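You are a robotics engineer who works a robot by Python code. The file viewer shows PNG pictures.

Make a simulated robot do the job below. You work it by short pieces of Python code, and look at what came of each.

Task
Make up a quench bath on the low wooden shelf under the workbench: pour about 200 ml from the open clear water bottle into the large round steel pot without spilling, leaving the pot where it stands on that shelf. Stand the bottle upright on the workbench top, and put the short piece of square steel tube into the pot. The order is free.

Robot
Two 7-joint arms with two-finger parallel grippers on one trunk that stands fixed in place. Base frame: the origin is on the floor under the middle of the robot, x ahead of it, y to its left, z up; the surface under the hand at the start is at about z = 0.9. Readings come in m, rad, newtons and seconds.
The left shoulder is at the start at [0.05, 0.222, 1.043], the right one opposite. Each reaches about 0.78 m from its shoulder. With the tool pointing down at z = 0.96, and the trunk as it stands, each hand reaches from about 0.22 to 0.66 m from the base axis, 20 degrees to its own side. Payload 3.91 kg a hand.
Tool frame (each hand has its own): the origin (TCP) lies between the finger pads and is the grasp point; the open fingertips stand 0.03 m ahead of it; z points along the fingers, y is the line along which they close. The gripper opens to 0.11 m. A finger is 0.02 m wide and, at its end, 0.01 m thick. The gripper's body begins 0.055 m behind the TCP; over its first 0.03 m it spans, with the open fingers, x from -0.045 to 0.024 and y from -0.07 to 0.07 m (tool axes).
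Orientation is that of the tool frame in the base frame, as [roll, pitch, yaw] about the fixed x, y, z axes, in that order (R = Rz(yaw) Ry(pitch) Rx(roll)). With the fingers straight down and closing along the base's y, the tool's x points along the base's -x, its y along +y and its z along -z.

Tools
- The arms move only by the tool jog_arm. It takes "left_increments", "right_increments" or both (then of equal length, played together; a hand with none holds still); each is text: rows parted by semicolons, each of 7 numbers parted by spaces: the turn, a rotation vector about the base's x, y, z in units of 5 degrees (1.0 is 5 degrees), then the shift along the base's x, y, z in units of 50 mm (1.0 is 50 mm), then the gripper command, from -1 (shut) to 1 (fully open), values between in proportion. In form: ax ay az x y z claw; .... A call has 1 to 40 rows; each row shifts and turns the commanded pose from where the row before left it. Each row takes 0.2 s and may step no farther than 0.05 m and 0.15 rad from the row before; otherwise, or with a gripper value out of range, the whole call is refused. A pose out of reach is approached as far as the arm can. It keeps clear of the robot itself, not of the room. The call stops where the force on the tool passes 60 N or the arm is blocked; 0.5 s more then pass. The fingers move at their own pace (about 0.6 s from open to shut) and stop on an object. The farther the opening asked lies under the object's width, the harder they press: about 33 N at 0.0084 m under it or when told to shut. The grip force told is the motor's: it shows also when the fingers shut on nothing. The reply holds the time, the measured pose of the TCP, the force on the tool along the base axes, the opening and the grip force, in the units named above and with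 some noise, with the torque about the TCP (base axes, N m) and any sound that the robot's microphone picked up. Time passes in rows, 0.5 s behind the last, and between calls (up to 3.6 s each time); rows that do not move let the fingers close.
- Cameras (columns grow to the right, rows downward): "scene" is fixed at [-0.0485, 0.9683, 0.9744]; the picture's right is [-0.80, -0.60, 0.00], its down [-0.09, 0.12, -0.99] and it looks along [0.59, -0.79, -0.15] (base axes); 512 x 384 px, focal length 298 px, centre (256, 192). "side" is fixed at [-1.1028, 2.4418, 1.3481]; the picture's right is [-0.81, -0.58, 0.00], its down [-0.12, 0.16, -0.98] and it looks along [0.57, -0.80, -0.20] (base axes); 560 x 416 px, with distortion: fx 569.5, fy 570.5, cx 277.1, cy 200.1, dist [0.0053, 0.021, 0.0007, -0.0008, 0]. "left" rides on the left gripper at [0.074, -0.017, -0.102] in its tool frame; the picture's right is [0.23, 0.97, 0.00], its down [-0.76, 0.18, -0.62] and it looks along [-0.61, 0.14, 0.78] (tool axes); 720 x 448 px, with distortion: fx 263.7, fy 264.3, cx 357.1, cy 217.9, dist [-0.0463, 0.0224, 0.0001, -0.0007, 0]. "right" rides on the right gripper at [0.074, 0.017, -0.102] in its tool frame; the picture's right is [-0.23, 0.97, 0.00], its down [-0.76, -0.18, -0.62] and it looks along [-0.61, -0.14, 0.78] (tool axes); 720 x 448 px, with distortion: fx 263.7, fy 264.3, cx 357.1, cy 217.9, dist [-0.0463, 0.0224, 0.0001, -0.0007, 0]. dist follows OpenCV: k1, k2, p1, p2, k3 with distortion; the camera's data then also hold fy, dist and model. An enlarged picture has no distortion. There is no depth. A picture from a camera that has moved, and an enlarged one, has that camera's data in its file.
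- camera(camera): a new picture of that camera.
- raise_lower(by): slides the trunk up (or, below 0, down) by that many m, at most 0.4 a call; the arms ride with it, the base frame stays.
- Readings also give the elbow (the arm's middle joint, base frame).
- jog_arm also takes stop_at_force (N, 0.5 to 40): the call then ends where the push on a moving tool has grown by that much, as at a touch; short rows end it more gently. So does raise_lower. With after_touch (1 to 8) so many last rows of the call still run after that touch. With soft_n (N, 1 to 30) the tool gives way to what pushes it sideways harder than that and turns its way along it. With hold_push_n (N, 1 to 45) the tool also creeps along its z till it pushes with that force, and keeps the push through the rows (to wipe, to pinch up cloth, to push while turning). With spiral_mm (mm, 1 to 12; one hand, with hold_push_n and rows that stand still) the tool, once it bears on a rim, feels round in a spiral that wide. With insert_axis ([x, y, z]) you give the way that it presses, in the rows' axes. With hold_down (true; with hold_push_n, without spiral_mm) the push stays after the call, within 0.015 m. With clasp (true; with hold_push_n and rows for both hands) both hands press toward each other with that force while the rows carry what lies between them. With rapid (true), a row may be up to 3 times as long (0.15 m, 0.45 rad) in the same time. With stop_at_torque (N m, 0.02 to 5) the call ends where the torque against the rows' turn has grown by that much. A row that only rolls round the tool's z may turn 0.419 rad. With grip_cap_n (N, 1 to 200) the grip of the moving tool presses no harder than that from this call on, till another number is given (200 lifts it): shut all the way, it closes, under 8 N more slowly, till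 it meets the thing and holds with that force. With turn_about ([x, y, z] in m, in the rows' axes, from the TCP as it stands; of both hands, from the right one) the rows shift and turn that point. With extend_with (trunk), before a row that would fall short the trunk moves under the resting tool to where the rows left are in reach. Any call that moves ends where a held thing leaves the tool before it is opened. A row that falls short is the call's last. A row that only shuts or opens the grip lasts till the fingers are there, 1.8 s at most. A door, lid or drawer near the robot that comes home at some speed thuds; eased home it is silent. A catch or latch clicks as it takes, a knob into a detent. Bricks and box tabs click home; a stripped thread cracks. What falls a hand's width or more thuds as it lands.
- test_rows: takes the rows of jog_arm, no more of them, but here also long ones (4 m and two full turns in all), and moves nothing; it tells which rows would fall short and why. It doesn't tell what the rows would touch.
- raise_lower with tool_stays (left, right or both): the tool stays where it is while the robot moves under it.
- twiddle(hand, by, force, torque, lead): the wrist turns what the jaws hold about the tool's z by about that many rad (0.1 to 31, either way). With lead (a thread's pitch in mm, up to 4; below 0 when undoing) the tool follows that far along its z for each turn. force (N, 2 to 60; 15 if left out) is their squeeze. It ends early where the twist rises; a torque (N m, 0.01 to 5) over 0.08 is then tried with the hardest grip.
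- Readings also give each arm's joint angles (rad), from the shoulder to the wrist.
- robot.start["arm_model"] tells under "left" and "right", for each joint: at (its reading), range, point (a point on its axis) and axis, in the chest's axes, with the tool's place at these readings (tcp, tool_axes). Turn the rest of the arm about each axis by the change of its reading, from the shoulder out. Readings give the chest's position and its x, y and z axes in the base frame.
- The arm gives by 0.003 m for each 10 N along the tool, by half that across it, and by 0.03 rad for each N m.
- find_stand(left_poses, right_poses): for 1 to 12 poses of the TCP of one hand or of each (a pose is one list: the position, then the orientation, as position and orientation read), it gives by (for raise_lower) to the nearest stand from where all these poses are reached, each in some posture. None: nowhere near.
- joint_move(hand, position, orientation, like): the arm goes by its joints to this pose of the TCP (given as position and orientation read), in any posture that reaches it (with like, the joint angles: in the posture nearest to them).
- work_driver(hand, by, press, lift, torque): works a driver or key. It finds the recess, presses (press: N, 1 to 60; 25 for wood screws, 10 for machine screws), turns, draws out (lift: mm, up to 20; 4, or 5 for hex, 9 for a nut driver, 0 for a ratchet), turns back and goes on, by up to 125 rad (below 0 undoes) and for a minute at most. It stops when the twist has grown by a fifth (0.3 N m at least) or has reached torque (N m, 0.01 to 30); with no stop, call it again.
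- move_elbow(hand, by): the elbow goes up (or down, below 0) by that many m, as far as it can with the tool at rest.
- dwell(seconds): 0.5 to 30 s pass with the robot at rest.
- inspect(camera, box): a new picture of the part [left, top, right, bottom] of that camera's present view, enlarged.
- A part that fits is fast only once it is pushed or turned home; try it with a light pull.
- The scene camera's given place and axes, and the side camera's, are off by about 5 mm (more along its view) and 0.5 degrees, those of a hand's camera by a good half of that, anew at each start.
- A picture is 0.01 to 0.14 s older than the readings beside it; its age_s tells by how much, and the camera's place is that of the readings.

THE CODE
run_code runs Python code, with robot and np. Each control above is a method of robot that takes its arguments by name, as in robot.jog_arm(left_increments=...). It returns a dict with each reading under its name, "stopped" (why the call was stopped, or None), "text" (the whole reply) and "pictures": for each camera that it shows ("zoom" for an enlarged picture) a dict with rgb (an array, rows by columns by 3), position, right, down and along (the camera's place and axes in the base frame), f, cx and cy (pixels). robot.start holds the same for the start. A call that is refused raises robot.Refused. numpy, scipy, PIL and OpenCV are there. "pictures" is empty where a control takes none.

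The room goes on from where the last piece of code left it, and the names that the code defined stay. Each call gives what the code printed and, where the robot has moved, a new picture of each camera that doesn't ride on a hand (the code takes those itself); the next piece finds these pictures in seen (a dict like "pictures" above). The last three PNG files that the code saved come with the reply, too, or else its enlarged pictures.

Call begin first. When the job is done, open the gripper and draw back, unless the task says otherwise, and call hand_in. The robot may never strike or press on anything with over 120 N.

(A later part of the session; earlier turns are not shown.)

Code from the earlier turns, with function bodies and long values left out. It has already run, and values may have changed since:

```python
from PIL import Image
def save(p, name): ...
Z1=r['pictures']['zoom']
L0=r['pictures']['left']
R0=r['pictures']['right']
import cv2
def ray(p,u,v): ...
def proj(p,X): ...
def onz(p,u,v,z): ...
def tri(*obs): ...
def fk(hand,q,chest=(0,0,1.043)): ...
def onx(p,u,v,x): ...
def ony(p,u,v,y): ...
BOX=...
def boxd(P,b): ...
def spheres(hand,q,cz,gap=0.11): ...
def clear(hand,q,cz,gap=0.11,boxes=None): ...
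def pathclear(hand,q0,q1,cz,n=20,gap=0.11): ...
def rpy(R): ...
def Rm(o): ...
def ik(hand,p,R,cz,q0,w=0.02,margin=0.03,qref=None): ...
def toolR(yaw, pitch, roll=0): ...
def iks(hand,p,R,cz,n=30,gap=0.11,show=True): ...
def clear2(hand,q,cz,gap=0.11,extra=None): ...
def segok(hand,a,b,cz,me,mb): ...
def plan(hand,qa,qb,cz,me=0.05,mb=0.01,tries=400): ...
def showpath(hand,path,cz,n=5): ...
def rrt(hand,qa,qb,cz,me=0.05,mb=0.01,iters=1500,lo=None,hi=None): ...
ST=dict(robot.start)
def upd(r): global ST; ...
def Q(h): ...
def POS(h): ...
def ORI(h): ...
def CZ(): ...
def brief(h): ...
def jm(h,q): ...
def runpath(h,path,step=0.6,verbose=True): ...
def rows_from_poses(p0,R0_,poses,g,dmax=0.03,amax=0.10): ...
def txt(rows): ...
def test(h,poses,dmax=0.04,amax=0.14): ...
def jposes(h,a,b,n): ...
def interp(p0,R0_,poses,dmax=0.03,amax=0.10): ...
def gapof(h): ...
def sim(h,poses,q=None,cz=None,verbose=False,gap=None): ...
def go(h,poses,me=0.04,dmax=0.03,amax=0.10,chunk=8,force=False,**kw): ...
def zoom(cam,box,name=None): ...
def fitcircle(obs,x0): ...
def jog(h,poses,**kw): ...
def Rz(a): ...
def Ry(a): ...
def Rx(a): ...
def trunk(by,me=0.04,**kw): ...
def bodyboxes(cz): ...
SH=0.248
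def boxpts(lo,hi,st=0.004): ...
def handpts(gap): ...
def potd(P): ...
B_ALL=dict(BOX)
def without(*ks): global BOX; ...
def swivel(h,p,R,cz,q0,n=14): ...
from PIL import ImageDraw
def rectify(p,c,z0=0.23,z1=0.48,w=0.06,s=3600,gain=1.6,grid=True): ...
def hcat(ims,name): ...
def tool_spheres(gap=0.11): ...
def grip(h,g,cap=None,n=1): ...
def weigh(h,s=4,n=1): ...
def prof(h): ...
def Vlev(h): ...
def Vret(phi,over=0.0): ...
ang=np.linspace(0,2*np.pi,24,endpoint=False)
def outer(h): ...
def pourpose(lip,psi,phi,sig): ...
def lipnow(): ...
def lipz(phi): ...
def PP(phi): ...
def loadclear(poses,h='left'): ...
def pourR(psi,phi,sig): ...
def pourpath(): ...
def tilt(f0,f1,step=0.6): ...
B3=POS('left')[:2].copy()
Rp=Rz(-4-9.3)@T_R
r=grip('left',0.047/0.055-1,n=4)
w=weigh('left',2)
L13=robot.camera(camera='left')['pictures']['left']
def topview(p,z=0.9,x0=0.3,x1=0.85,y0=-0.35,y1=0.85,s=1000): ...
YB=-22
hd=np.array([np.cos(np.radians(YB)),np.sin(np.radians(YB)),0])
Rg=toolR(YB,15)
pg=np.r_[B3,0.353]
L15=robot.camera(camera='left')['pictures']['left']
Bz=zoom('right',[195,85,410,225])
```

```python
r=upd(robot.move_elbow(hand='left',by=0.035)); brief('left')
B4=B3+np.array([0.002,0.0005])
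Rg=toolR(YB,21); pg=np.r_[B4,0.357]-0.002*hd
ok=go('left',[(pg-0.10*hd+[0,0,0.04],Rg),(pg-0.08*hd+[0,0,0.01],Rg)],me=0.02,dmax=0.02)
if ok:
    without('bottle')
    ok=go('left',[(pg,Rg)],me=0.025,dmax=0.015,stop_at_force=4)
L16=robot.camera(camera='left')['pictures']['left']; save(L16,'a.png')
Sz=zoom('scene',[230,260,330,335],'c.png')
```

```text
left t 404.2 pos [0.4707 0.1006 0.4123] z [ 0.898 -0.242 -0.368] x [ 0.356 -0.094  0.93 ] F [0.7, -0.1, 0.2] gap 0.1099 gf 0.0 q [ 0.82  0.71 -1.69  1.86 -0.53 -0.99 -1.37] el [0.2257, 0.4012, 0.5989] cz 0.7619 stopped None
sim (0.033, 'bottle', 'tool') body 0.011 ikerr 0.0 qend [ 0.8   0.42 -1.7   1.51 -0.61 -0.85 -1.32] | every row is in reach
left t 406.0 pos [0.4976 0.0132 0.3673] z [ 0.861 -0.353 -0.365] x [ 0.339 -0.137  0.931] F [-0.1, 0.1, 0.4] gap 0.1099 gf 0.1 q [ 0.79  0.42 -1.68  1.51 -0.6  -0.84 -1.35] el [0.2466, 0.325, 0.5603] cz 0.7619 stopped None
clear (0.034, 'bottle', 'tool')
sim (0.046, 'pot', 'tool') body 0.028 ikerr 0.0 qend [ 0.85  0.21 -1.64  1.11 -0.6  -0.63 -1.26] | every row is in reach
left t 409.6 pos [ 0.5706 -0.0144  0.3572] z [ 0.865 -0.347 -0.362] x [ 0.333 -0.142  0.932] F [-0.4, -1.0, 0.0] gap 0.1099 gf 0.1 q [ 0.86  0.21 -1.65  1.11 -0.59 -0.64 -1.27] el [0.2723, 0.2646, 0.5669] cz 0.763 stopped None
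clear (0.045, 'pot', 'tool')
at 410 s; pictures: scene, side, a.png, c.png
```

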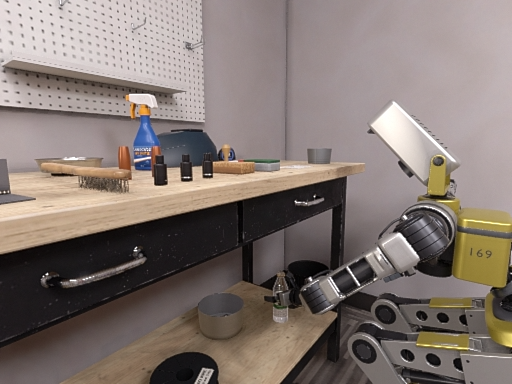

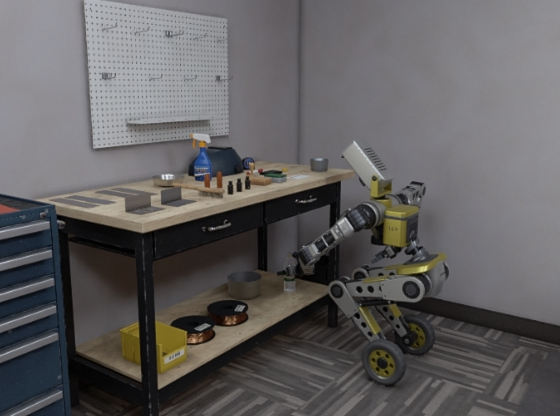

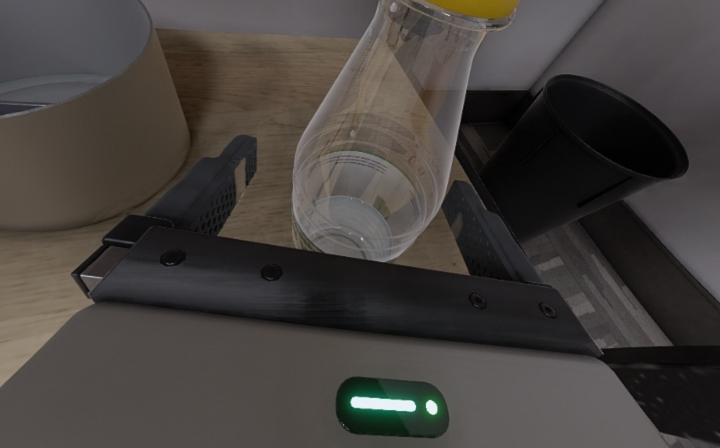

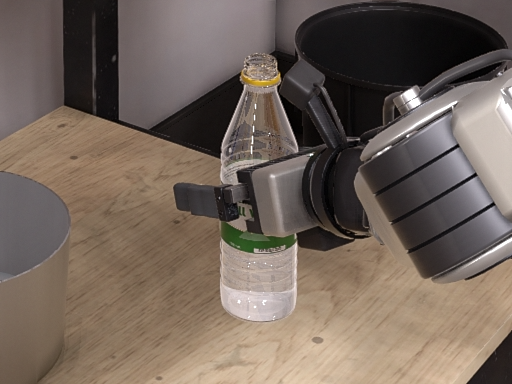

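```python
grip('left',-1,cap=20); grip('left',-1,n=3)
G2_R=ORI('left').copy(); G2_p=POS('left').copy(); HG2=G2_p[2]-SH; print(HG2)
B_ALL.pop('bottle'); without()
yaw0=np.degrees(np.arctan2(G2_R[1,2],G2_R[0,2]))
def RB_(yaw): return Rz(yaw-yaw0)@G2_R
BP=np.array([[outer(h)*np.cos(a),outer(h)*np.sin(a),h-HG2] for h in np.linspace(0,0.21,22) for a in ang])+0.002*hd
BP=BP@G2_R
if 0.055<gapof('left')<0.07:
    ok=go('left',[(POS('left')+[-0.01,0,0.04],G2_R)],me=0.03,dmax=0.01); weigh('left',4)
PA=[(np.array([0.50,0.08,0.43]),RB_(-12)),(np.array([0.44,0.28,0.45]),RB_(5)),(np.array([0.34,0.50,0.45]),RB_(35)),(np.array([0.19,0.64,0.45]),RB_(65))]
print(loadclear(PA)); w,wb,we,q1=sim('left',PA); print(w,wb,we,q1,test('left',PA)['text'])
print('trunk',min(clear('left',q1,CZ()+s,0.062) for s in np.linspace(0,0.47,20)),min(clear('right',Q('right'),CZ()+s) for s in np.linspace(0,0.47,20)))
cz2=1.22; dz=cz2-CZ()
PB=[(np.array([0.19,0.66,1.12]),RB_(65)),(np.array([0.36,0.55,1.13]),RB_(35)),(np.array([0.48,0.25,1.12]),RB_(-5)),(np.array([0.52,-0.035,1.10]),RB_(-30)),(np.array([0.52,-0.035,1.01]),RB_(-30))]
without('stuff'); print(sim('left',PB,q=q1,cz=cz2,verbose=True)); without()
```

```text
left t 411.5 pos [ 0.5707 -0.0147  0.357 ] z [ 0.867 -0.349 -0.357] x [ 0.33  -0.136  0.934] F [0.7, -1.3, 0.2] gap 0.0602 gf 15.0 q [ 0.85  0.2  -1.65  1.1  -0.61 -0.64 -1.25] el [0.2701, 0.2625, 0.5668] cz 0.763 stopped None
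left t 412.2 pos [ 0.5706 -0.0148  0.357 ] z [ 0.866 -0.351 -0.357] x [ 0.33  -0.137  0.934] F [-0.3, -0.1, 0.4] gap 0.0597 gf 18.5 q [ 0.85  0.2  -1.65  1.1  -0.61 -0.64 -1.25] el [0.2701, 0.2625, 0.5668] cz 0.763 stopped None
0.10899999999999999
sim (0.075, 'pot', 'tool') body 0.053 ikerr 0.0 qend [ 0.92  0.29 -1.66  1.32 -0.46 -0.73 -1.39] | every row is in reach
left t 413.6 pos [ 0.5603 -0.0155  0.3959] z [ 0.866 -0.351 -0.357] x [ 0.33  -0.137  0.934] F [0.0, -0.7, -2.0] gap 0.0597 gf 18.6 q [ 0.91  0.29 -1.66  1.32 -0.46 -0.73 -1.39] el [0.277, 0.288, 0.584] cz 0.763 stopped None
clear (0.084, 'pot', 'tool')
mean force [[0.11, -0.02, -2.06]]
(np.float64(0.114), np.float64(0.041))
(0.084, 'pot', 'tool') 0.027 0.0 [ 0.5497  1.7532 -1.8197  1.9537 -0.3255 -1.2887 -0.3876] every row is in reach
trunk (0.085, 'top', 'tool') (0.09, 'top', 'tool')
[0.19  0.642 0.934] [ 0.56  1.84 -1.78  2.02 -0.32 -1.25 -0.43] (0.088, 'top', 'tool') 0.129 0.0 0.0
[0.19  0.645 0.96 ] [ 0.56  1.93 -1.74  2.08 -0.3  -1.21 -0.47] (0.097, 'top', 'tool') 0.127 0.0 0.0
[0.19  0.647 0.987] [ 0.57  2.02 -1.69  2.13 -0.27 -1.16 -0.51] (0.111, 'top', 'tool') 0.124 0.0 0.0
[0.19  0.65  1.014] [ 0.56  2.11 -1.64  2.17 -0.23 -1.11 -0.55] (0.128, 'top', 'tool') 0.121 0.0 0.0
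[0.19  0.652 1.04 ] [ 0.56  2.2  -1.59  2.21 -0.19 -1.05 -0.58] (0.149, 'top', 'tool') 0.116 0.0 0.0
[0.19  0.655 1.067] [ 0.55  2.28 -1.53  2.24 -0.13 -0.98 -0.61] (0.17, 'top', 'tool') 0.112 0.0 0.0
[0.19  0.657 1.093] [ 0.53  2.37 -1.47  2.25 -0.08 -0.91 -0.64] (0.193, 'top', 'tool') 0.106 0.0 0.0
[0.19 0.66 1.12] [ 0.51  2.45 -1.41  2.26 -0.01 -0.84 -0.66] (0.217, 'top', 'tool') 0.1 0.0 0.0
[0.214 0.644 1.121] [ 0.5   2.44 -1.36  2.28 -0.03 -0.84 -0.68] (0.209, 'top', 'tool') 0.101 0.0 0.0
[0.239 0.629 1.123] [ 0.49  2.42 -1.3   2.3  -0.03 -0.83 -0.7 ] (0.204, 'top', 'tool') 0.103 0.0 0.0
[0.263 0.613 1.124] [ 0.47  2.39 -1.24  2.31 -0.03 -0.82 -0.73] (0.201, 'top', 'tool') 0.104 0.0 0.0
[0.287 0.597 1.126] [ 0.45  2.36 -1.18  2.32 -0.03 -0.81 -0.76] (0.201, 'top', 'tool') 0.106 0.0 0.0
[0.311 0.581 1.127] [ 0.43  2.33 -1.11  2.31 -0.03 -0.79 -0.79] (0.202, 'top', 'tool') 0.108 0.0 0.0
[0.336 0.566 1.129] [ 0.4   2.29 -1.03  2.3  -0.02 -0.77 -0.83] (0.202, 'top', 'tool') 0.11 0.0 0.0
[0.36 0.55 1.13] [ 0.37  2.26 -0.95  2.28 -0.01 -0.74 -0.86] (0.202, 'top', 'tool') 0.112 0.0 0.0
[0.371 0.523 1.129] [ 0.35  2.24 -0.9   2.33 -0.01 -0.76 -0.89] (0.201, 'top', 'tool') 0.114 0.0 0.0
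[0.382 0.495 1.128] [ 0.32  2.21 -0.84  2.36 -0.01 -0.78 -0.92] (0.2, 'top', 'tool') 0.115 0.0 0.0
[0.393 0.468 1.127] [ 0.28  2.18 -0.76  2.39  0.   -0.8  -0.96] (0.2, 'top', 'tool') 0.116 0.0 0.0
[0.404 0.441 1.126] [ 0.23  2.14 -0.68  2.42  0.02 -0.83 -1.01] (0.199, 'top', 'tool') 0.118 0.0 0.0
[0.415 0.414 1.125] [ 0.17  2.09 -0.57  2.43  0.05 -0.85 -1.06] (0.198, 'top', 'tool') 0.12 0.0 0.0
[0.425 0.386 1.125] [ 0.08  2.04 -0.44  2.44  0.07 -0.87 -1.12] (0.197, 'top', 'tool') 0.122 0.0 0.0
[0.436 0.359 1.124] [-0.05  2.   -0.28  2.44  0.1  -0.88 -1.17] (0.196, 'top', 'tool') 0.123 0.0 0.0
[0.447 0.332 1.123] [-0.23  2.01 -0.09  2.43  0.1  -0.89 -1.17] (0.195, 'top', 'tool') 0.122 0.0 0.0
[0.458 0.305 1.122] [-0.39  2.06  0.08  2.42  0.09 -0.9  -1.13] (0.194, 'top', 'tool') 0.119 0.0 0.0
[0.469 0.277 1.121] [-0.52  2.14  0.2   2.4   0.08 -0.89 -1.08] (0.193, 'top', 'tool') 0.115 0.0 0.0
[0.48 0.25 1.12] [-0.61  2.21  0.3   2.36  0.07 -0.88 -1.03] (0.192, 'top', 'tool') 0.111 0.0 0.0
[0.484 0.222 1.118] [-0.69  2.29  0.39  2.36  0.07 -0.9  -0.99] (0.19, 'top', 'tool') 0.105 0.0 0.0
[0.488 0.193 1.116] [-0.76  2.37  0.46  2.34  0.08 -0.93 -0.96] (0.188, 'top', 'tool') 0.099 0.0 0.0
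[0.492 0.164 1.114] [-0.81  2.45  0.52  2.31  0.1  -0.94 -0.94] (0.186, 'top', 'tool') 0.094 0.0 0.0
[0.496 0.136 1.112] [-0.86  2.52  0.58  2.28  0.11 -0.94 -0.92] (0.184, 'top', 'tool') 0.088 0.0 0.0
[0.5   0.107 1.11 ] [-0.94  2.56  0.68  2.24  0.14 -0.95 -0.98] (0.182, 'top', 'tool') 0.085 0.0 0.0
[0.504 0.079 1.108] [-1.06  2.56  0.83  2.2   0.18 -0.96 -1.1 ] (0.18, 'top', 'tool') 0.085 0.0 0.0
[0.508 0.05  1.106] [-1.14  2.56  0.94  2.15  0.21 -0.92 -1.2 ] (0.181, 'top', 'tool') 0.086 0.0056 0.02
[0.512 0.022 1.104] [-1.14  2.56  0.96  2.12  0.22 -0.81 -1.24] (0.186, 'top', 'tool') 0.086 0.0205 0.065
[ 0.516 -0.007  1.102] [-1.14  2.56  0.98  2.09  0.23 -0.71 -1.27] (0.191, 'top', 'tool') 0.085 0.0373 0.106
[ 0.52  -0.035  1.1  ] [-1.14  2.56  1.    2.07  0.24 -0.61 -1.3 ] (0.196, 'top', 'tool') 0.085 0.0562 0.139
[ 0.52  -0.035  1.078] [-1.14  2.56  0.94  2.07  0.17 -0.59 -1.23] (0.18, 'top', 'tool') 0.086 0.0647 0.154
[ 0.52  -0.035  1.055] [-1.14  2.56  0.89  2.08  0.1  -0.57 -1.17] (0.164, 'top', 'tool') 0.086 0.0741 0.169
[ 0.52  -0.035  1.032] [-1.14  2.56  0.84  2.08  0.03 -0.55 -1.11] (0.149, 'top', 'tool') 0.086 0.0843 0.186
[ 0.52  -0.035  1.01 ] [-1.14  2.56  0.8   2.08 -0.03 -0.54 -1.05] (0.135, 'top', 'tool') 0.086 0.0953 0.203
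((0.088, 'top', 'tool'), 0.085, 0.0953, array([-1.1419,  2.5556,  0.8002,  2.0761, -0.0327, -0.5358, -1.0527]))
at 418 s; pictures: scene, side
```

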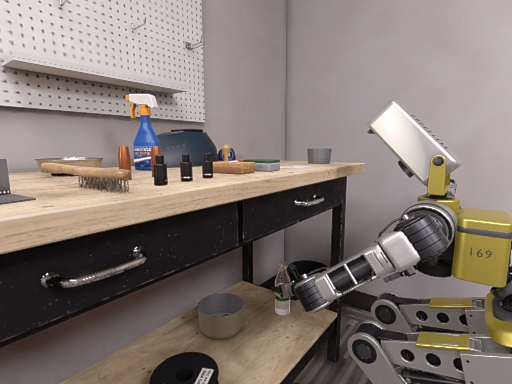

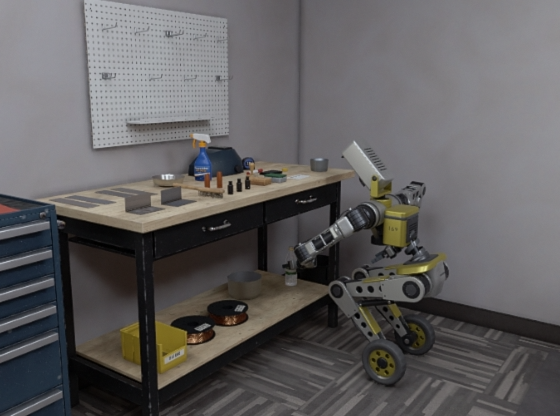

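```python
ok=go('left',PA,me=0.05,dmax=0.022,amax=0.07,chunk=10)
if ok:
    lc=min(boxd(BP@ORI('left').T+POS('left')+[0,0,s],b).min() for s in np.linspace(0,0.46,24) for b in BOX.values()); print('bottle clearance',lc)
    if lc>0.06:
        ok=trunk(0.15,me=0.06) and trunk(0.15,me=0.06) and trunk(0.15,me=0.06)
        weigh('left',3); print((ORI('left')@G2_R.T)[:,2])
```

```text
sim (0.084, 'pot', 'tool') body 0.027 ikerr 0.0 qend [ 0.55  1.75 -1.82  1.95 -0.33 -1.29 -0.39] | every row is in reach
left t 426.8 pos [0.1922 0.6391 0.4512] z [ 0.4    0.843 -0.36 ] x [0.155 0.325 0.933] F [1.0, -0.1, -1.6] gap 0.0597 gf 18.5 q [ 0.52  1.77 -1.79  1.97 -0.33 -1.28 -0.39] el [0.0268, 0.5194, 0.7868] cz 0.7606 stopped None
clear (0.233, 'handleL', 'tool')
bottle clearance 0.10496065380001102
trunk clearance (0.112, 'wall', 'upper')
left t 429.2 pos [0.1913 0.6381 0.6006] z [ 0.399  0.843 -0.36 ] x [0.155 0.324 0.933] F [-0.7, 0.6, -2.3] gap 0.0597 gf 18.1 q [ 0.58  1.76 -1.85  1.96 -0.33 -1.28 -0.39] el [0.0251, 0.5171, 0.9404] cz 0.9138 stopped None
right t 429.2 pos [ 0.2383 -0.4195  0.5482] z [ 0.794  0.21  -0.571] x [0.553 0.143 0.821] F [0.0, 0.3, -0.3] gap 0.1099 gf 0.0 q [-0.38  1.73 -1.1   2.   -1.54 -0.86 -0.33] el [0.0702, -0.5186, 0.938] cz 0.9138 stopped None
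[-0.154, 0.329]
trunk clearance (0.103, 'handleL', 'tool')
left t 431.5 pos [0.1916 0.6379 0.7506] z [ 0.399  0.843 -0.36 ] x [0.155 0.324 0.933] F [-1.1, 0.3, -2.3] gap 0.0597 gf 18.7 q [ 0.57  1.76 -1.83  1.96 -0.33 -1.28 -0.4 ] el [0.0251, 0.5178, 1.0915] cz 1.0619 stopped None
right t 431.5 pos [ 0.2393 -0.4186  0.6993] z [ 0.794  0.21  -0.571] x [0.553 0.143 0.821] F [0.4, -0.1, 0.4] gap 0.1099 gf 0.0 q [-0.36  1.74 -1.12  2.   -1.54 -0.86 -0.33] el [0.0699, -0.5188, 1.0919] cz 1.0619 stopped None
[-0.304, 0.179]
trunk clearance (0.084, 'top', 'tool')
left t 433.9 pos [0.1916 0.6388 0.8992] z [ 0.399  0.843 -0.36 ] x [0.155 0.324 0.933] F [0.1, 0.3, -1.8] gap 0.0597 gf 18.3 q [ 0.55  1.76 -1.81  1.96 -0.33 -1.28 -0.39] el [0.0261, 0.5166, 1.2418] cz 1.2101 stopped None
right t 433.9 pos [ 0.2377 -0.4185  0.8499] z [ 0.794  0.21  -0.571] x [0.553 0.143 0.821] F [-0.5, -0.1, 0.1] gap 0.1099 gf 0.1 q [-0.36  1.75 -1.13  2.   -1.54 -0.86 -0.33] el [0.0692, -0.5197, 1.2392] cz 1.2101 stopped None
[-0.454, 0.029]
mean force [[0.15, 0.12, -2.16]]
[-0.0006  0.0036  1.    ]
at 437 s; pictures: scene, side
```

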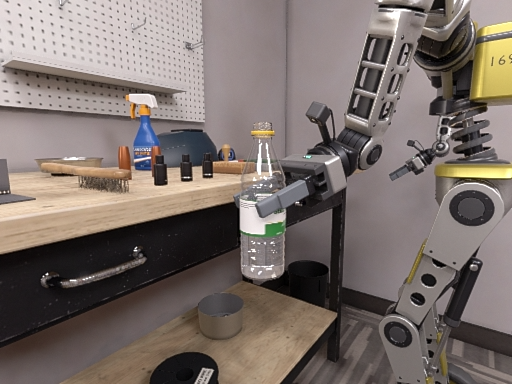

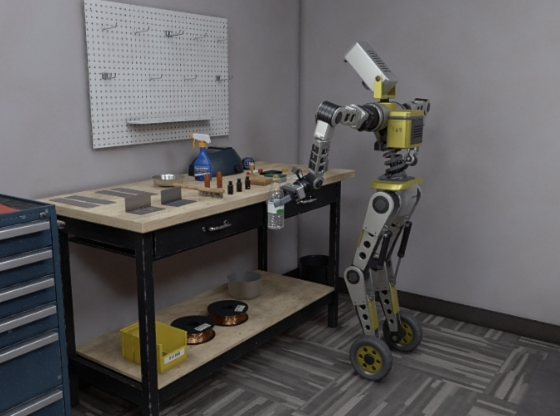

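```python
without('stuff')
print('target'); swivel('left',np.array([0.52,-0.035,1.01]),RB_(-30),CZ(),[0.8,0.6,-1.5,1.9,-0.5,-0.7,-1.2],8)
print('mid'); swivel('left',np.array([0.44,0.52,1.13]),RB_(25),CZ(),[0.5,1.5,-1.2,2.0,-0.1,-0.7,-1.0],8)
for xm in (0.44,0.50,0.54):
    PB=[(np.array([0.20,0.72,1.11]),RB_(65)),(np.array([xm,0.56,1.12]),RB_(30)),(np.array([xm+0.08,0.25,1.12]),RB_(-5)),(np.array([0.53,-0.035,1.08]),RB_(-30)),(np.array([0.52,-0.035,1.01]),RB_(-30))]
    print(xm,sim('left',PB),test('left',PB)['text'][:200])
without()
```

```text
target
[ 1.88  0.14 -2.4   1.86 -0.02 -0.92 -0.81] [0.34 0.25 1.29] (0.082, 'top', 'tool') 0.052
[ 1.48  0.41 -1.91  1.86  0.01 -0.92 -1.42] [0.33 0.32 1.18] (0.082, 'top', 'tool') 0.073
[ 1.05  0.45 -1.43  1.86  0.03 -0.92 -1.93] [0.29 0.33 1.07] (0.082, 'top', 'tool') 0.073
[ 0.63  0.29 -0.94  1.86  0.04 -0.94 -2.47] [0.23 0.29 0.98] (0.066, 'top', 'upper') 0.055
mid
[ 2.6   1.98 -2.4   2.13  0.52 -0.97 -2.29] [0.01 0.5  1.11] (0.202, 'top', 'tool') 0.125
[ 1.93  1.83 -1.91  2.13  0.48 -0.85 -2.  ] [-0.    0.51  1.18] (0.202, 'top', 'tool') 0.13
[ 1.35  1.81 -1.43  2.13  0.43 -0.78 -1.82] [0.   0.52 1.22] (0.202, 'top', 'tool') 0.13
[ 0.73  1.88 -0.94  2.13  0.35 -0.71 -1.57] [0.01 0.51 1.27] (0.202, 'top', 'tool') 0.128
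[-0.92  1.28  1.    2.13  0.5  -0.89 -2.11] [0.   0.51 1.16] (0.202, 'top', 'tool') 0.129
0.44 ((0.084, 'top', 'tool'), 0.085, 0.0904, array([-1.1419,  2.5556,  0.8191,  2.0763, -0.0066, -0.5432, -1.0762])) every row is in reach
0.5 ((0.084, 'top', 'tool'), 0.085, 0.0904, array([-1.1419,  2.5556,  0.8191,  2.0763, -0.0066, -0.5432, -1.0762])) every row is in reach
0.54 ((0.084, 'top', 'tool'), 0.085, 0.0904, array([-1.1419,  2.5556,  0.8191,  2.0763, -0.0066, -0.5432, -1.0762])) every row is in reach
at 437 s; pictures: scene, side
```

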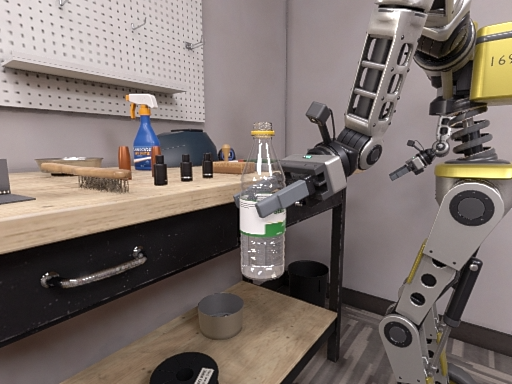

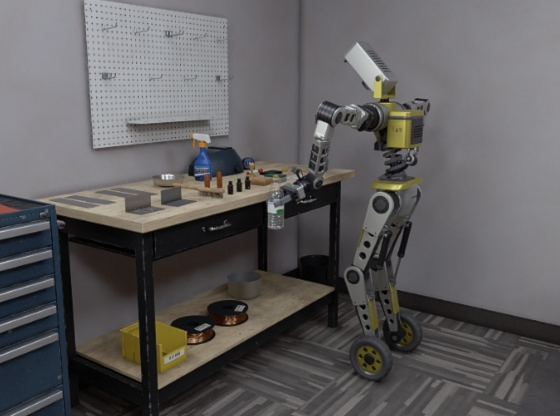

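```python
PB=[(np.array([0.20,0.70,1.12]),RB_(65)),(np.array([0.44,0.54,1.13]),RB_(27))]
lc=loadclear(PB); print(lc)
if lc[1]>0.025:
    ok=go('left',PB,me=0.06,dmax=0.022,amax=0.07,chunk=10)
    if ok:
        dzE=1.20-ST['left_elbow'][2]; print(dzE)
        r=upd(robot.move_elbow(hand='left',by=float(dzE))); brief('left')
        PC=[(np.array([0.53,0.28,1.125]),RB_(-5)),(np.array([0.52,-0.035,1.11]),RB_(-30))]
        print(sim('left',PC,verbose=True),test('left',PC)['text'],loadclear(PC))
```

```text
(np.float64(0.757), np.float64(0.029))
sim (0.084, 'top', 'tool') body 0.103 ikerr 0.0 qend [ 0.13  2.15 -0.63  2.08  0.08 -0.61 -0.98] | every row is in reach
left t 443.2 pos [0.439  0.5408 1.1307] z [ 0.836  0.418 -0.356] x [0.318 0.159 0.935] F [0.2, 1.1, -1.2] gap 0.0597 gf 18.8 q [ 0.18  2.12 -0.65  2.08  0.09 -0.61 -1.02] el [0.0404, 0.4842, 1.3565] cz 1.2125 stopped None
clear (0.12, 'stuff', 'tool')
-0.15650000000000008
left t 446.0 pos [0.4389 0.5409 1.1305] z [ 0.836  0.422 -0.351] x [0.315 0.156 0.936] F [0.5, 1.1, -2.3] gap 0.0597 gf 18.6 q [ 1.67  1.82 -1.7   2.08  0.46 -0.79 -1.93] el [-0.0002, 0.5171, 1.1983] cz 1.2103 stopped None
[0.448 0.515 1.13 ] [ 1.67  1.79 -1.71  2.11  0.46 -0.8  -1.92] (0.119, 'stuff', 'tool') 0.131 0.0 0.0
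[0.457 0.489 1.129] [ 1.67  1.75 -1.71  2.14  0.45 -0.81 -1.91] (0.118, 'stuff', 'tool') 0.131 0.0 0.0
[0.466 0.463 1.129] [ 1.67  1.71 -1.72  2.17  0.44 -0.81 -1.89] (0.117, 'stuff', 'tool') 0.131 0.0 0.0
[0.475 0.437 1.128] [ 1.67  1.66 -1.72  2.18  0.43 -0.82 -1.88] (0.116, 'stuff', 'tool') 0.132 0.0 0.0
[0.484 0.41  1.128] [ 1.67  1.61 -1.72  2.19  0.42 -0.82 -1.87] (0.115, 'stuff', 'tool') 0.132 0.0 0.0
[0.494 0.384 1.127] [ 1.67  1.55 -1.73  2.2   0.42 -0.83 -1.85] (0.114, 'stuff', 'tool') 0.131 0.0 0.0
[0.503 0.358 1.127] [ 1.66  1.49 -1.73  2.2   0.41 -0.83 -1.84] (0.114, 'stuff', 'tool') 0.13 0.0 0.0
[0.512 0.332 1.126] [ 1.66  1.42 -1.73  2.19  0.41 -0.83 -1.83] (0.113, 'stuff', 'tool') 0.129 0.0 0.0
[0.521 0.306 1.126] [ 1.66  1.35 -1.73  2.18  0.41 -0.82 -1.83] (0.113, 'stuff', 'tool') 0.128 0.0 0.0
[0.53  0.28  1.125] [ 1.65  1.28 -1.73  2.16  0.41 -0.81 -1.82] (0.112, 'stuff', 'tool') 0.126 0.0 0.0
[0.529 0.251 1.124] [ 1.64  1.22 -1.72  2.17  0.39 -0.85 -1.8 ] (0.111, 'stuff', 'tool') 0.123 0.0 0.0
[0.528 0.223 1.122] [ 1.63  1.16 -1.72  2.18  0.37 -0.88 -1.77] (0.11, 'stuff', 'tool') 0.12 0.0 0.0
[0.527 0.194 1.121] [ 1.62  1.09 -1.71  2.19  0.36 -0.91 -1.75] (0.108, 'stuff', 'tool') 0.117 0.0 0.0
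[0.526 0.165 1.12 ] [ 1.62  1.02 -1.71  2.18  0.35 -0.93 -1.73] (0.107, 'stuff', 'tool') 0.113 0.0 0.0
[0.525 0.137 1.118] [ 1.61  0.94 -1.7   2.17  0.34 -0.96 -1.72] (0.105, 'stuff', 'tool') 0.109 0.0 0.0
[0.525 0.108 1.117] [ 1.6   0.86 -1.7   2.15  0.33 -0.97 -1.7 ] (0.104, 'stuff', 'tool') 0.104 0.0 0.0
[0.524 0.08  1.115] [ 1.59  0.78 -1.7   2.13  0.33 -0.99 -1.7 ] (0.103, 'stuff', 'tool') 0.099 0.0 0.0
[0.523 0.051 1.114] [ 1.59  0.7  -1.69  2.1   0.33 -0.99 -1.69] (0.101, 'stuff', 'tool') 0.094 0.0 0.0
[0.522 0.022 1.113] [ 1.58  0.62 -1.69  2.06  0.33 -0.99 -1.69] (0.1, 'stuff', 'tool') 0.089 0.0 0.0
[ 0.521 -0.006  1.111] [ 1.58  0.54 -1.69  2.01  0.33 -0.99 -1.69] (0.099, 'stuff', 'tool') 0.083 0.0 0.0
[ 0.52  -0.035  1.11 ] [ 1.57  0.46 -1.68  1.96  0.33 -0.98 -1.7 ] (0.097, 'stuff', 'tool') 0.077 0.0 0.0
((0.097, 'stuff', 'tool'), 0.077, 0.0, array([ 1.5738,  0.4648, -1.6846,  1.9589,  0.33  , -0.9755, -1.6969])) every row is in reach (np.float64(0.669), np.float64(0.011))
at 446 s; pictures: scene, side
```

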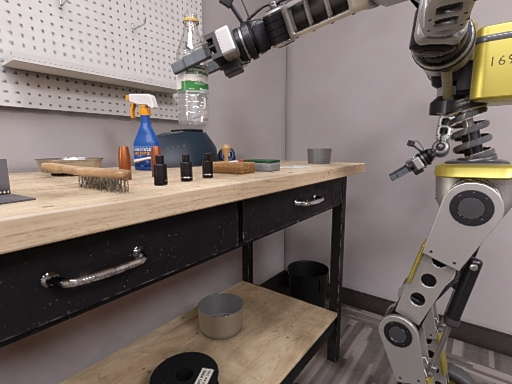

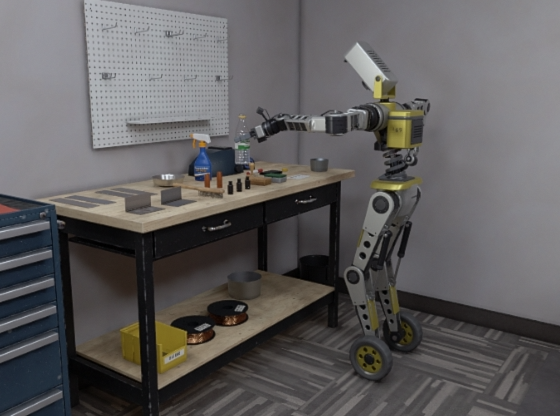

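```python
ok=go('left',PC,me=0.06,dmax=0.022,amax=0.07,chunk=10)
L17=robot.camera(camera='left')['pictures']['left']; save(L17,'a.png')
Sz=zoom('scene',[230,60,380,180],'b.png')
print((ORI('left')@G2_R.T)[:,2])
```

```text
sim (0.097, 'stuff', 'tool') body 0.077 ikerr 0.0 qend [ 1.57  0.46 -1.68  1.96  0.33 -0.98 -1.7 ] | every row is in reach
left t 453.0 pos [ 0.5188 -0.0362  1.1095] z [ 0.809 -0.467 -0.358] x [ 0.309 -0.181  0.934] F [0.0, -1.2, -1.1] gap 0.0597 gf 18.3 q [ 1.52  0.47 -1.64  1.96  0.31 -0.99 -1.74] el [0.3254, 0.3351, 1.2002] cz 1.2141 stopped None
clear (0.097, 'stuff', 'tool')
[0.0014 0.0004 1.    ]
at 453 s; pictures: scene, side, a.png, b.png
```

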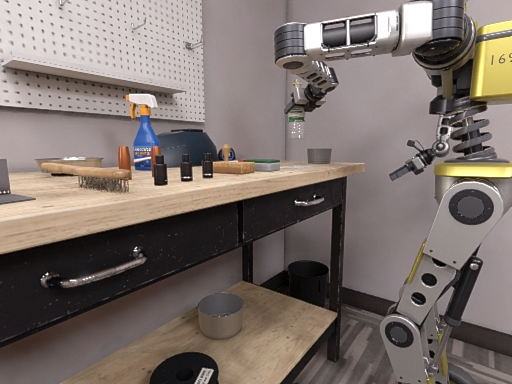

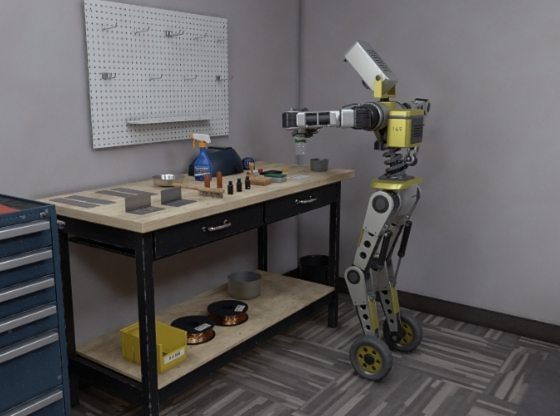

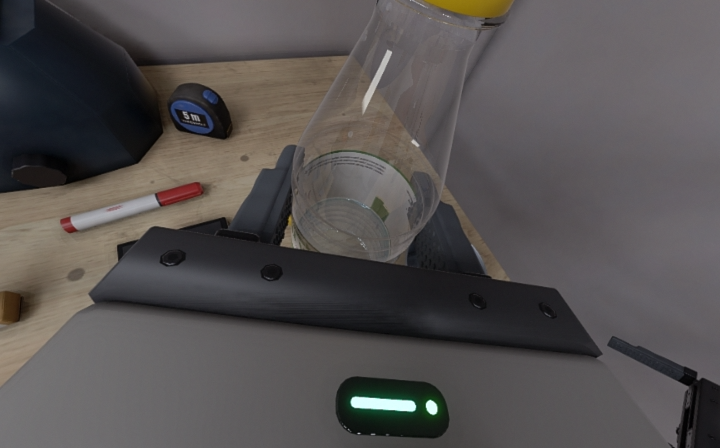

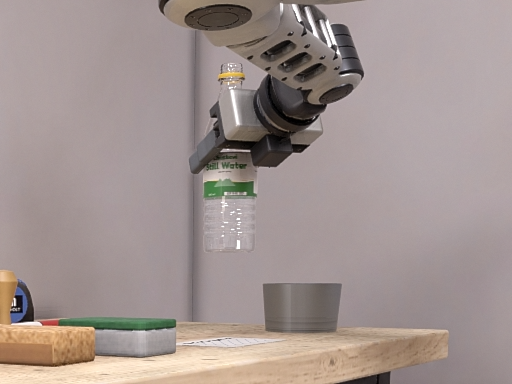

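```python
B_ALL.pop('stuff'); B_ALL['cup']=([0.435,-0.22,0.9],[0.54,-0.115,0.97]); B_ALL['boxes']=([0.42,0.21,0.9],[0.57,0.42,0.945]); without()
SP=np.array([0.52,-0.036])
ok=go('left',[(np.r_[SP,1.035],RB_(-30))],me=0.02,dmax=0.012)
if ok:
    r=jog('left',[(np.r_[SP,0.997],RB_(-30))],dmax=0.0018,stop_at_force=2.5); brief('left'); w=weigh('left',3)
print((ORI('left')@G2_R.T)[:,2])
Sz=zoom('scene',[250,100,350,175],'b.png')
```

```text
sim (0.056, 'cup', 'tool') body 0.075 ikerr 0.0 qend [ 1.35  0.45 -1.7   1.89  0.08 -0.94 -1.66] | every row is in reach
left t 454.9 pos [ 0.52   -0.0325  1.0344] z [ 0.81  -0.466 -0.356] x [ 0.308 -0.179  0.935] F [-0.1, -0.4, -2.2] gap 0.0597 gf 18.2 q [ 1.34  0.46 -1.7   1.9   0.08 -0.94 -1.66] el [0.3178, 0.3377, 1.1483] cz 1.2141 stopped None
clear (0.057, 'cup', 'tool')
STOPPED stopped in row 16 (left hand): the force on the tool changed by as much as was asked; the commanded pose now lies on the row's line, as far along as the tool got
left t 458.6 pos [ 0.5202 -0.0362  1.0108] z [ 0.81  -0.467 -0.356] x [ 0.306 -0.181  0.935] F [0.5, 0.8, -0.2] gap 0.0597 gf 18.3 q [ 1.29  0.44 -1.71  1.85  0.01 -0.92 -1.63] el [0.3178, 0.3332, 1.1342] cz 1.2141 stopped stopped in row 16 (left hand): the force on the tool changed by as much as was asked; the commanded pose now lies on the row's line, as far along as the tool got
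mean force [[0.31, -0.1, -0.13]]
[-0.001   0.0002  1.    ]
at 462 s; pictures: scene, side, b.png
```

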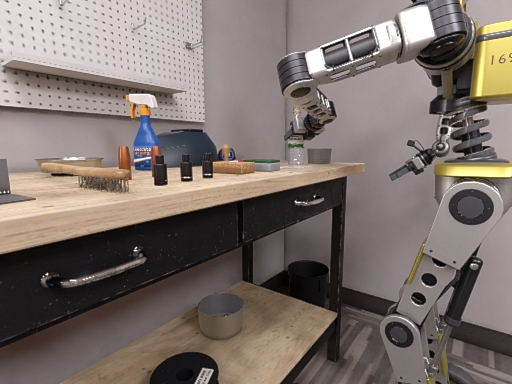

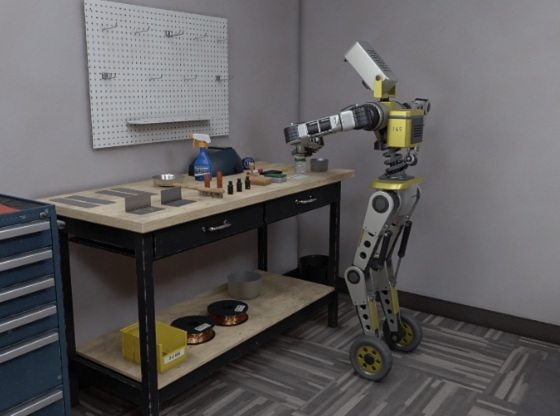

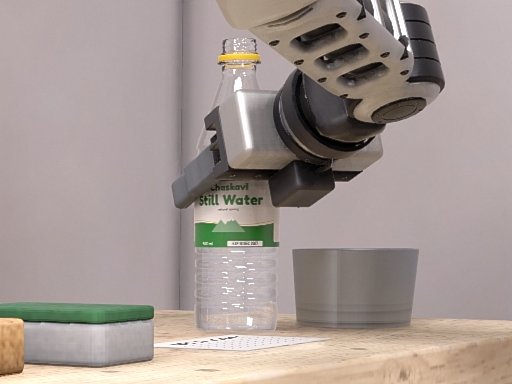

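```python
grip('left',0.3,n=2); grip('left',1.0,n=2)
h30=np.array([np.cos(np.radians(-30)),np.sin(np.radians(-30)),0]); p0=POS('left').copy()
ok=go('left',[(p0-0.10*h30+[0,0,0.025],RB_(-30))],me=0.02,dmax=0.012,chunk=20)
if ok: ok=go('left',[(p0-0.13*h30+[0,0.03,0.075],RB_(-30))],me=0.03,dmax=0.02)
upd(robot.dwell(seconds=3))
L18=robot.camera(camera='left')['pictures']['left']; save(L18,'a.png')
zoom('scene',[250,100,350,175],'b.png')
Zf=zoom('scene',[180,240,350,370])
hcat([Image.fromarray(Z1['rgb']),Image.fromarray(Zf['rgb'])],'c.png')
print(ST['text'])
```

```text
left t 462.4 pos [ 0.5208 -0.0353  1.0116] z [ 0.809 -0.467 -0.356] x [ 0.306 -0.181  0.935] F [0.4, 0.3, -0.1] gap 0.0718 gf 0.0 q [ 1.29  0.44 -1.71  1.86  0.   -0.92 -1.63] el [0.3167, 0.3327, 1.1343] cz 1.2141 stopped None
left t 463.2 pos [ 0.5208 -0.0353  1.0115] z [ 0.809 -0.467 -0.356] x [ 0.306 -0.181  0.935] F [0.8, -0.5, -1.6] gap 0.1099 gf 0.1 q [ 1.29  0.44 -1.71  1.86  0.   -0.92 -1.63] el [0.3167, 0.3327, 1.1343] cz 1.2141 stopped None
sim (0.037, 'cup', 'tool') body 0.079 ikerr 0.0 qend [ 1.29  0.66 -1.73  2.28 -0.04 -1.12 -1.63] | every row is in reach
left t 465.4 pos [0.4338 0.0153 1.0358] z [ 0.809 -0.467 -0.356] x [ 0.306 -0.181  0.935] F [-0.3, 0.3, -1.0] gap 0.1099 gf 0.1 q [ 1.28  0.66 -1.73  2.28 -0.04 -1.12 -1.64] el [0.2862, 0.3906, 1.1405] cz 1.2141 stopped None
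clear (0.077, 'cup', 'tool')
sim (0.101, 'cup', 'tool') body 0.096 ikerr 0.0 qend [ 1.4   0.87 -1.68  2.49  0.11 -1.12 -1.69] | every row is in reach
left t 466.7 pos [0.4089 0.0572 1.0865] z [ 0.809 -0.467 -0.356] x [ 0.306 -0.181  0.935] F [-0.4, -0.4, -0.2] gap 0.1099 gf 0.0 q [ 1.4   0.86 -1.68  2.49  0.12 -1.13 -1.69] el [0.2581, 0.4363, 1.1717] cz 1.2141 stopped None
clear (0.146, 'boxes', 'tool')
t: 469.7
left_position: [0.4087, 0.0575, 1.0865]
left_orientation: [-3.133, -1.207, -0.533]
left_force: [-0.2, -0.6, 0.3]
left_mean force: [0.01, -0.01, 0.04]
left_torque: [0.03, 0.01, 0.01]
left_finger_gap: 0.1099
left_gripper_force: 0.1
left_joint angles: [1.395, 0.859, -1.677, 2.491, 0.117, -1.134, -1.689]
left_elbow: [0.2581, 0.4363, 1.1717]
right_position: [0.2392, -0.4197, 0.8496]
right_orientation: [-3.137, -0.963, 0.252]
right_force: [0.3, -0.4, -0.1]
right_mean force: [-0.03, -0.07, -0.09]
right_torque: [0.02, 0.01, -0.01]
right_finger_gap: 0.1099
right_gripper_force: 0.1
right_joint angles: [-0.358, 1.737, -1.124, 1.998, -1.539, -0.86, -0.332]
right_elbow: [0.0704, -0.5192, 1.2398]
trunk travel left (down, up): [-0.456, 0.027]
chest position: [-0.0013, 0.0003, 1.2141]
chest axes: [[1.0, 0.0, 0.0], [0.0, 1.0, 0.0], [0.0, 0.0, 1.0]]
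stops so far: 1, the hardest at 65 N
at 470 s; pictures: scene, side, a.png, b.png, c.png
```

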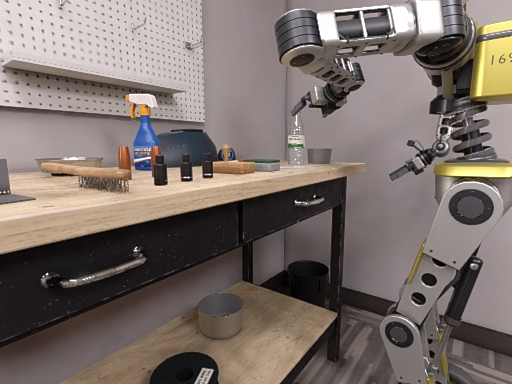

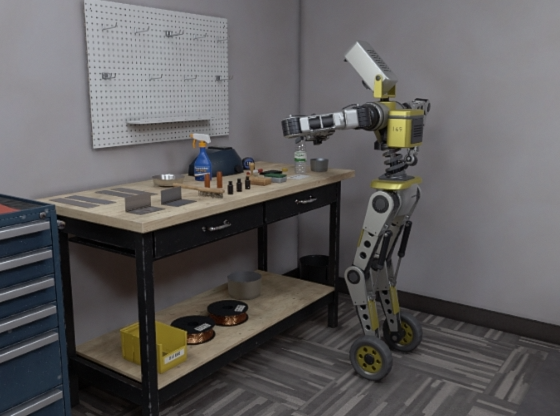

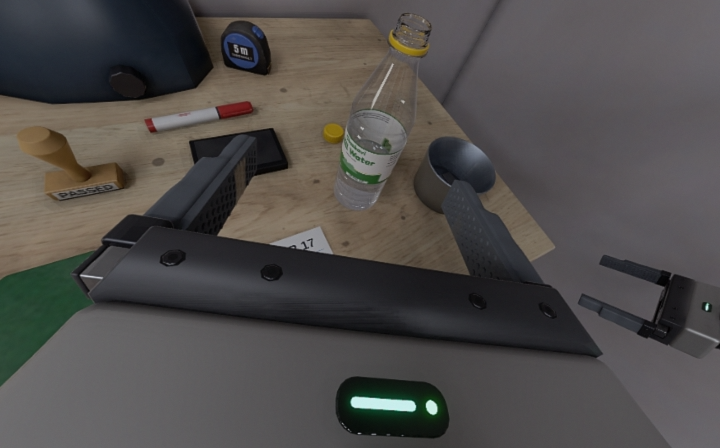

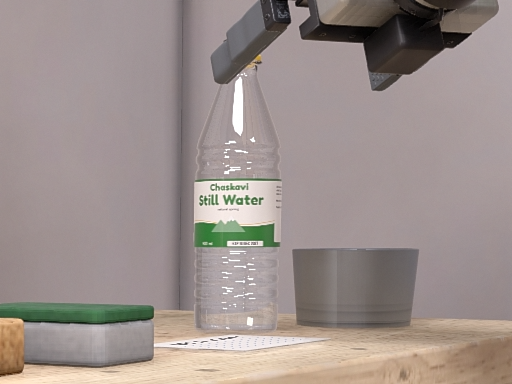

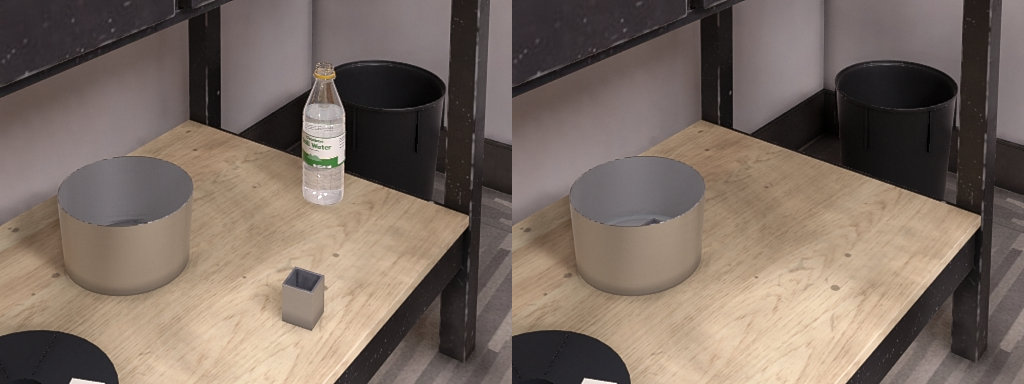

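```python
ok=go('left',[(np.array([0.46,0.22,1.15]),RB_(-20))],me=0.06,dmax=0.02)
upd(robot.dwell(seconds=2))
zoom('scene',[0,80,380,230],'a.png')
```

```text
sim (0.143, 'boxes', 'tool') body 0.109 ikerr 0.0 qend [ 1.63  1.4  -1.61  2.4   0.58 -0.73 -2.01] | every row is in reach
left t 472.5 pos [0.4619 0.2201 1.1481] z [ 0.878 -0.321 -0.356] x [ 0.334 -0.123  0.935] F [1.1, 0.2, 0.4] gap 0.1099 gf 0.1 q [ 1.6   1.4  -1.59  2.39  0.58 -0.73 -2.02] el [0.1221, 0.5114, 1.2181] cz 1.2141 stopped None
clear (0.182, 'boxes', 'tool')
at 475 s; pictures: scene, side, a.png
```

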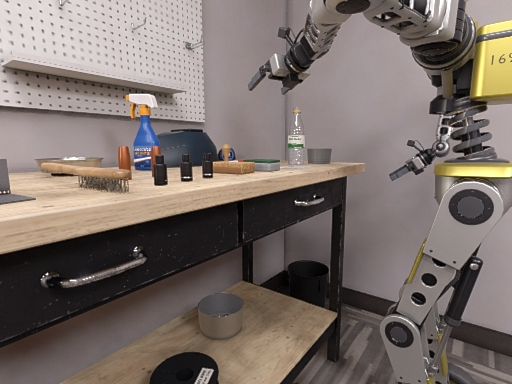

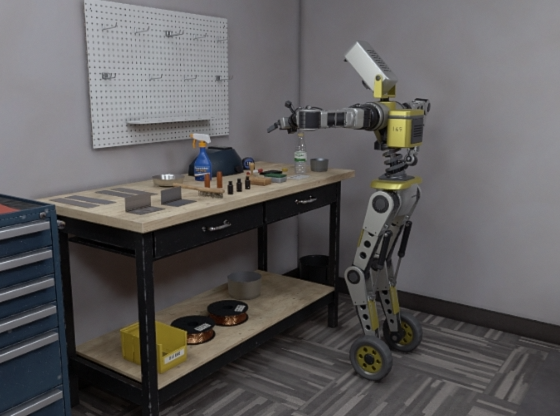

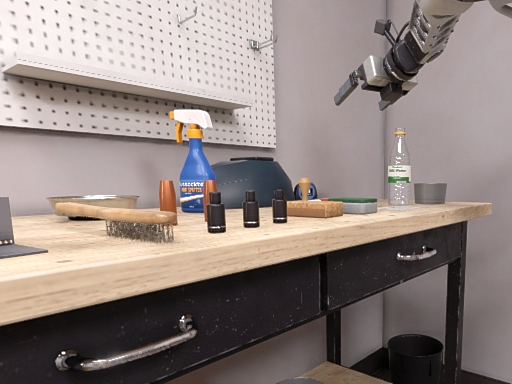

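Request:
hand_in()

```text
Handed in.
```

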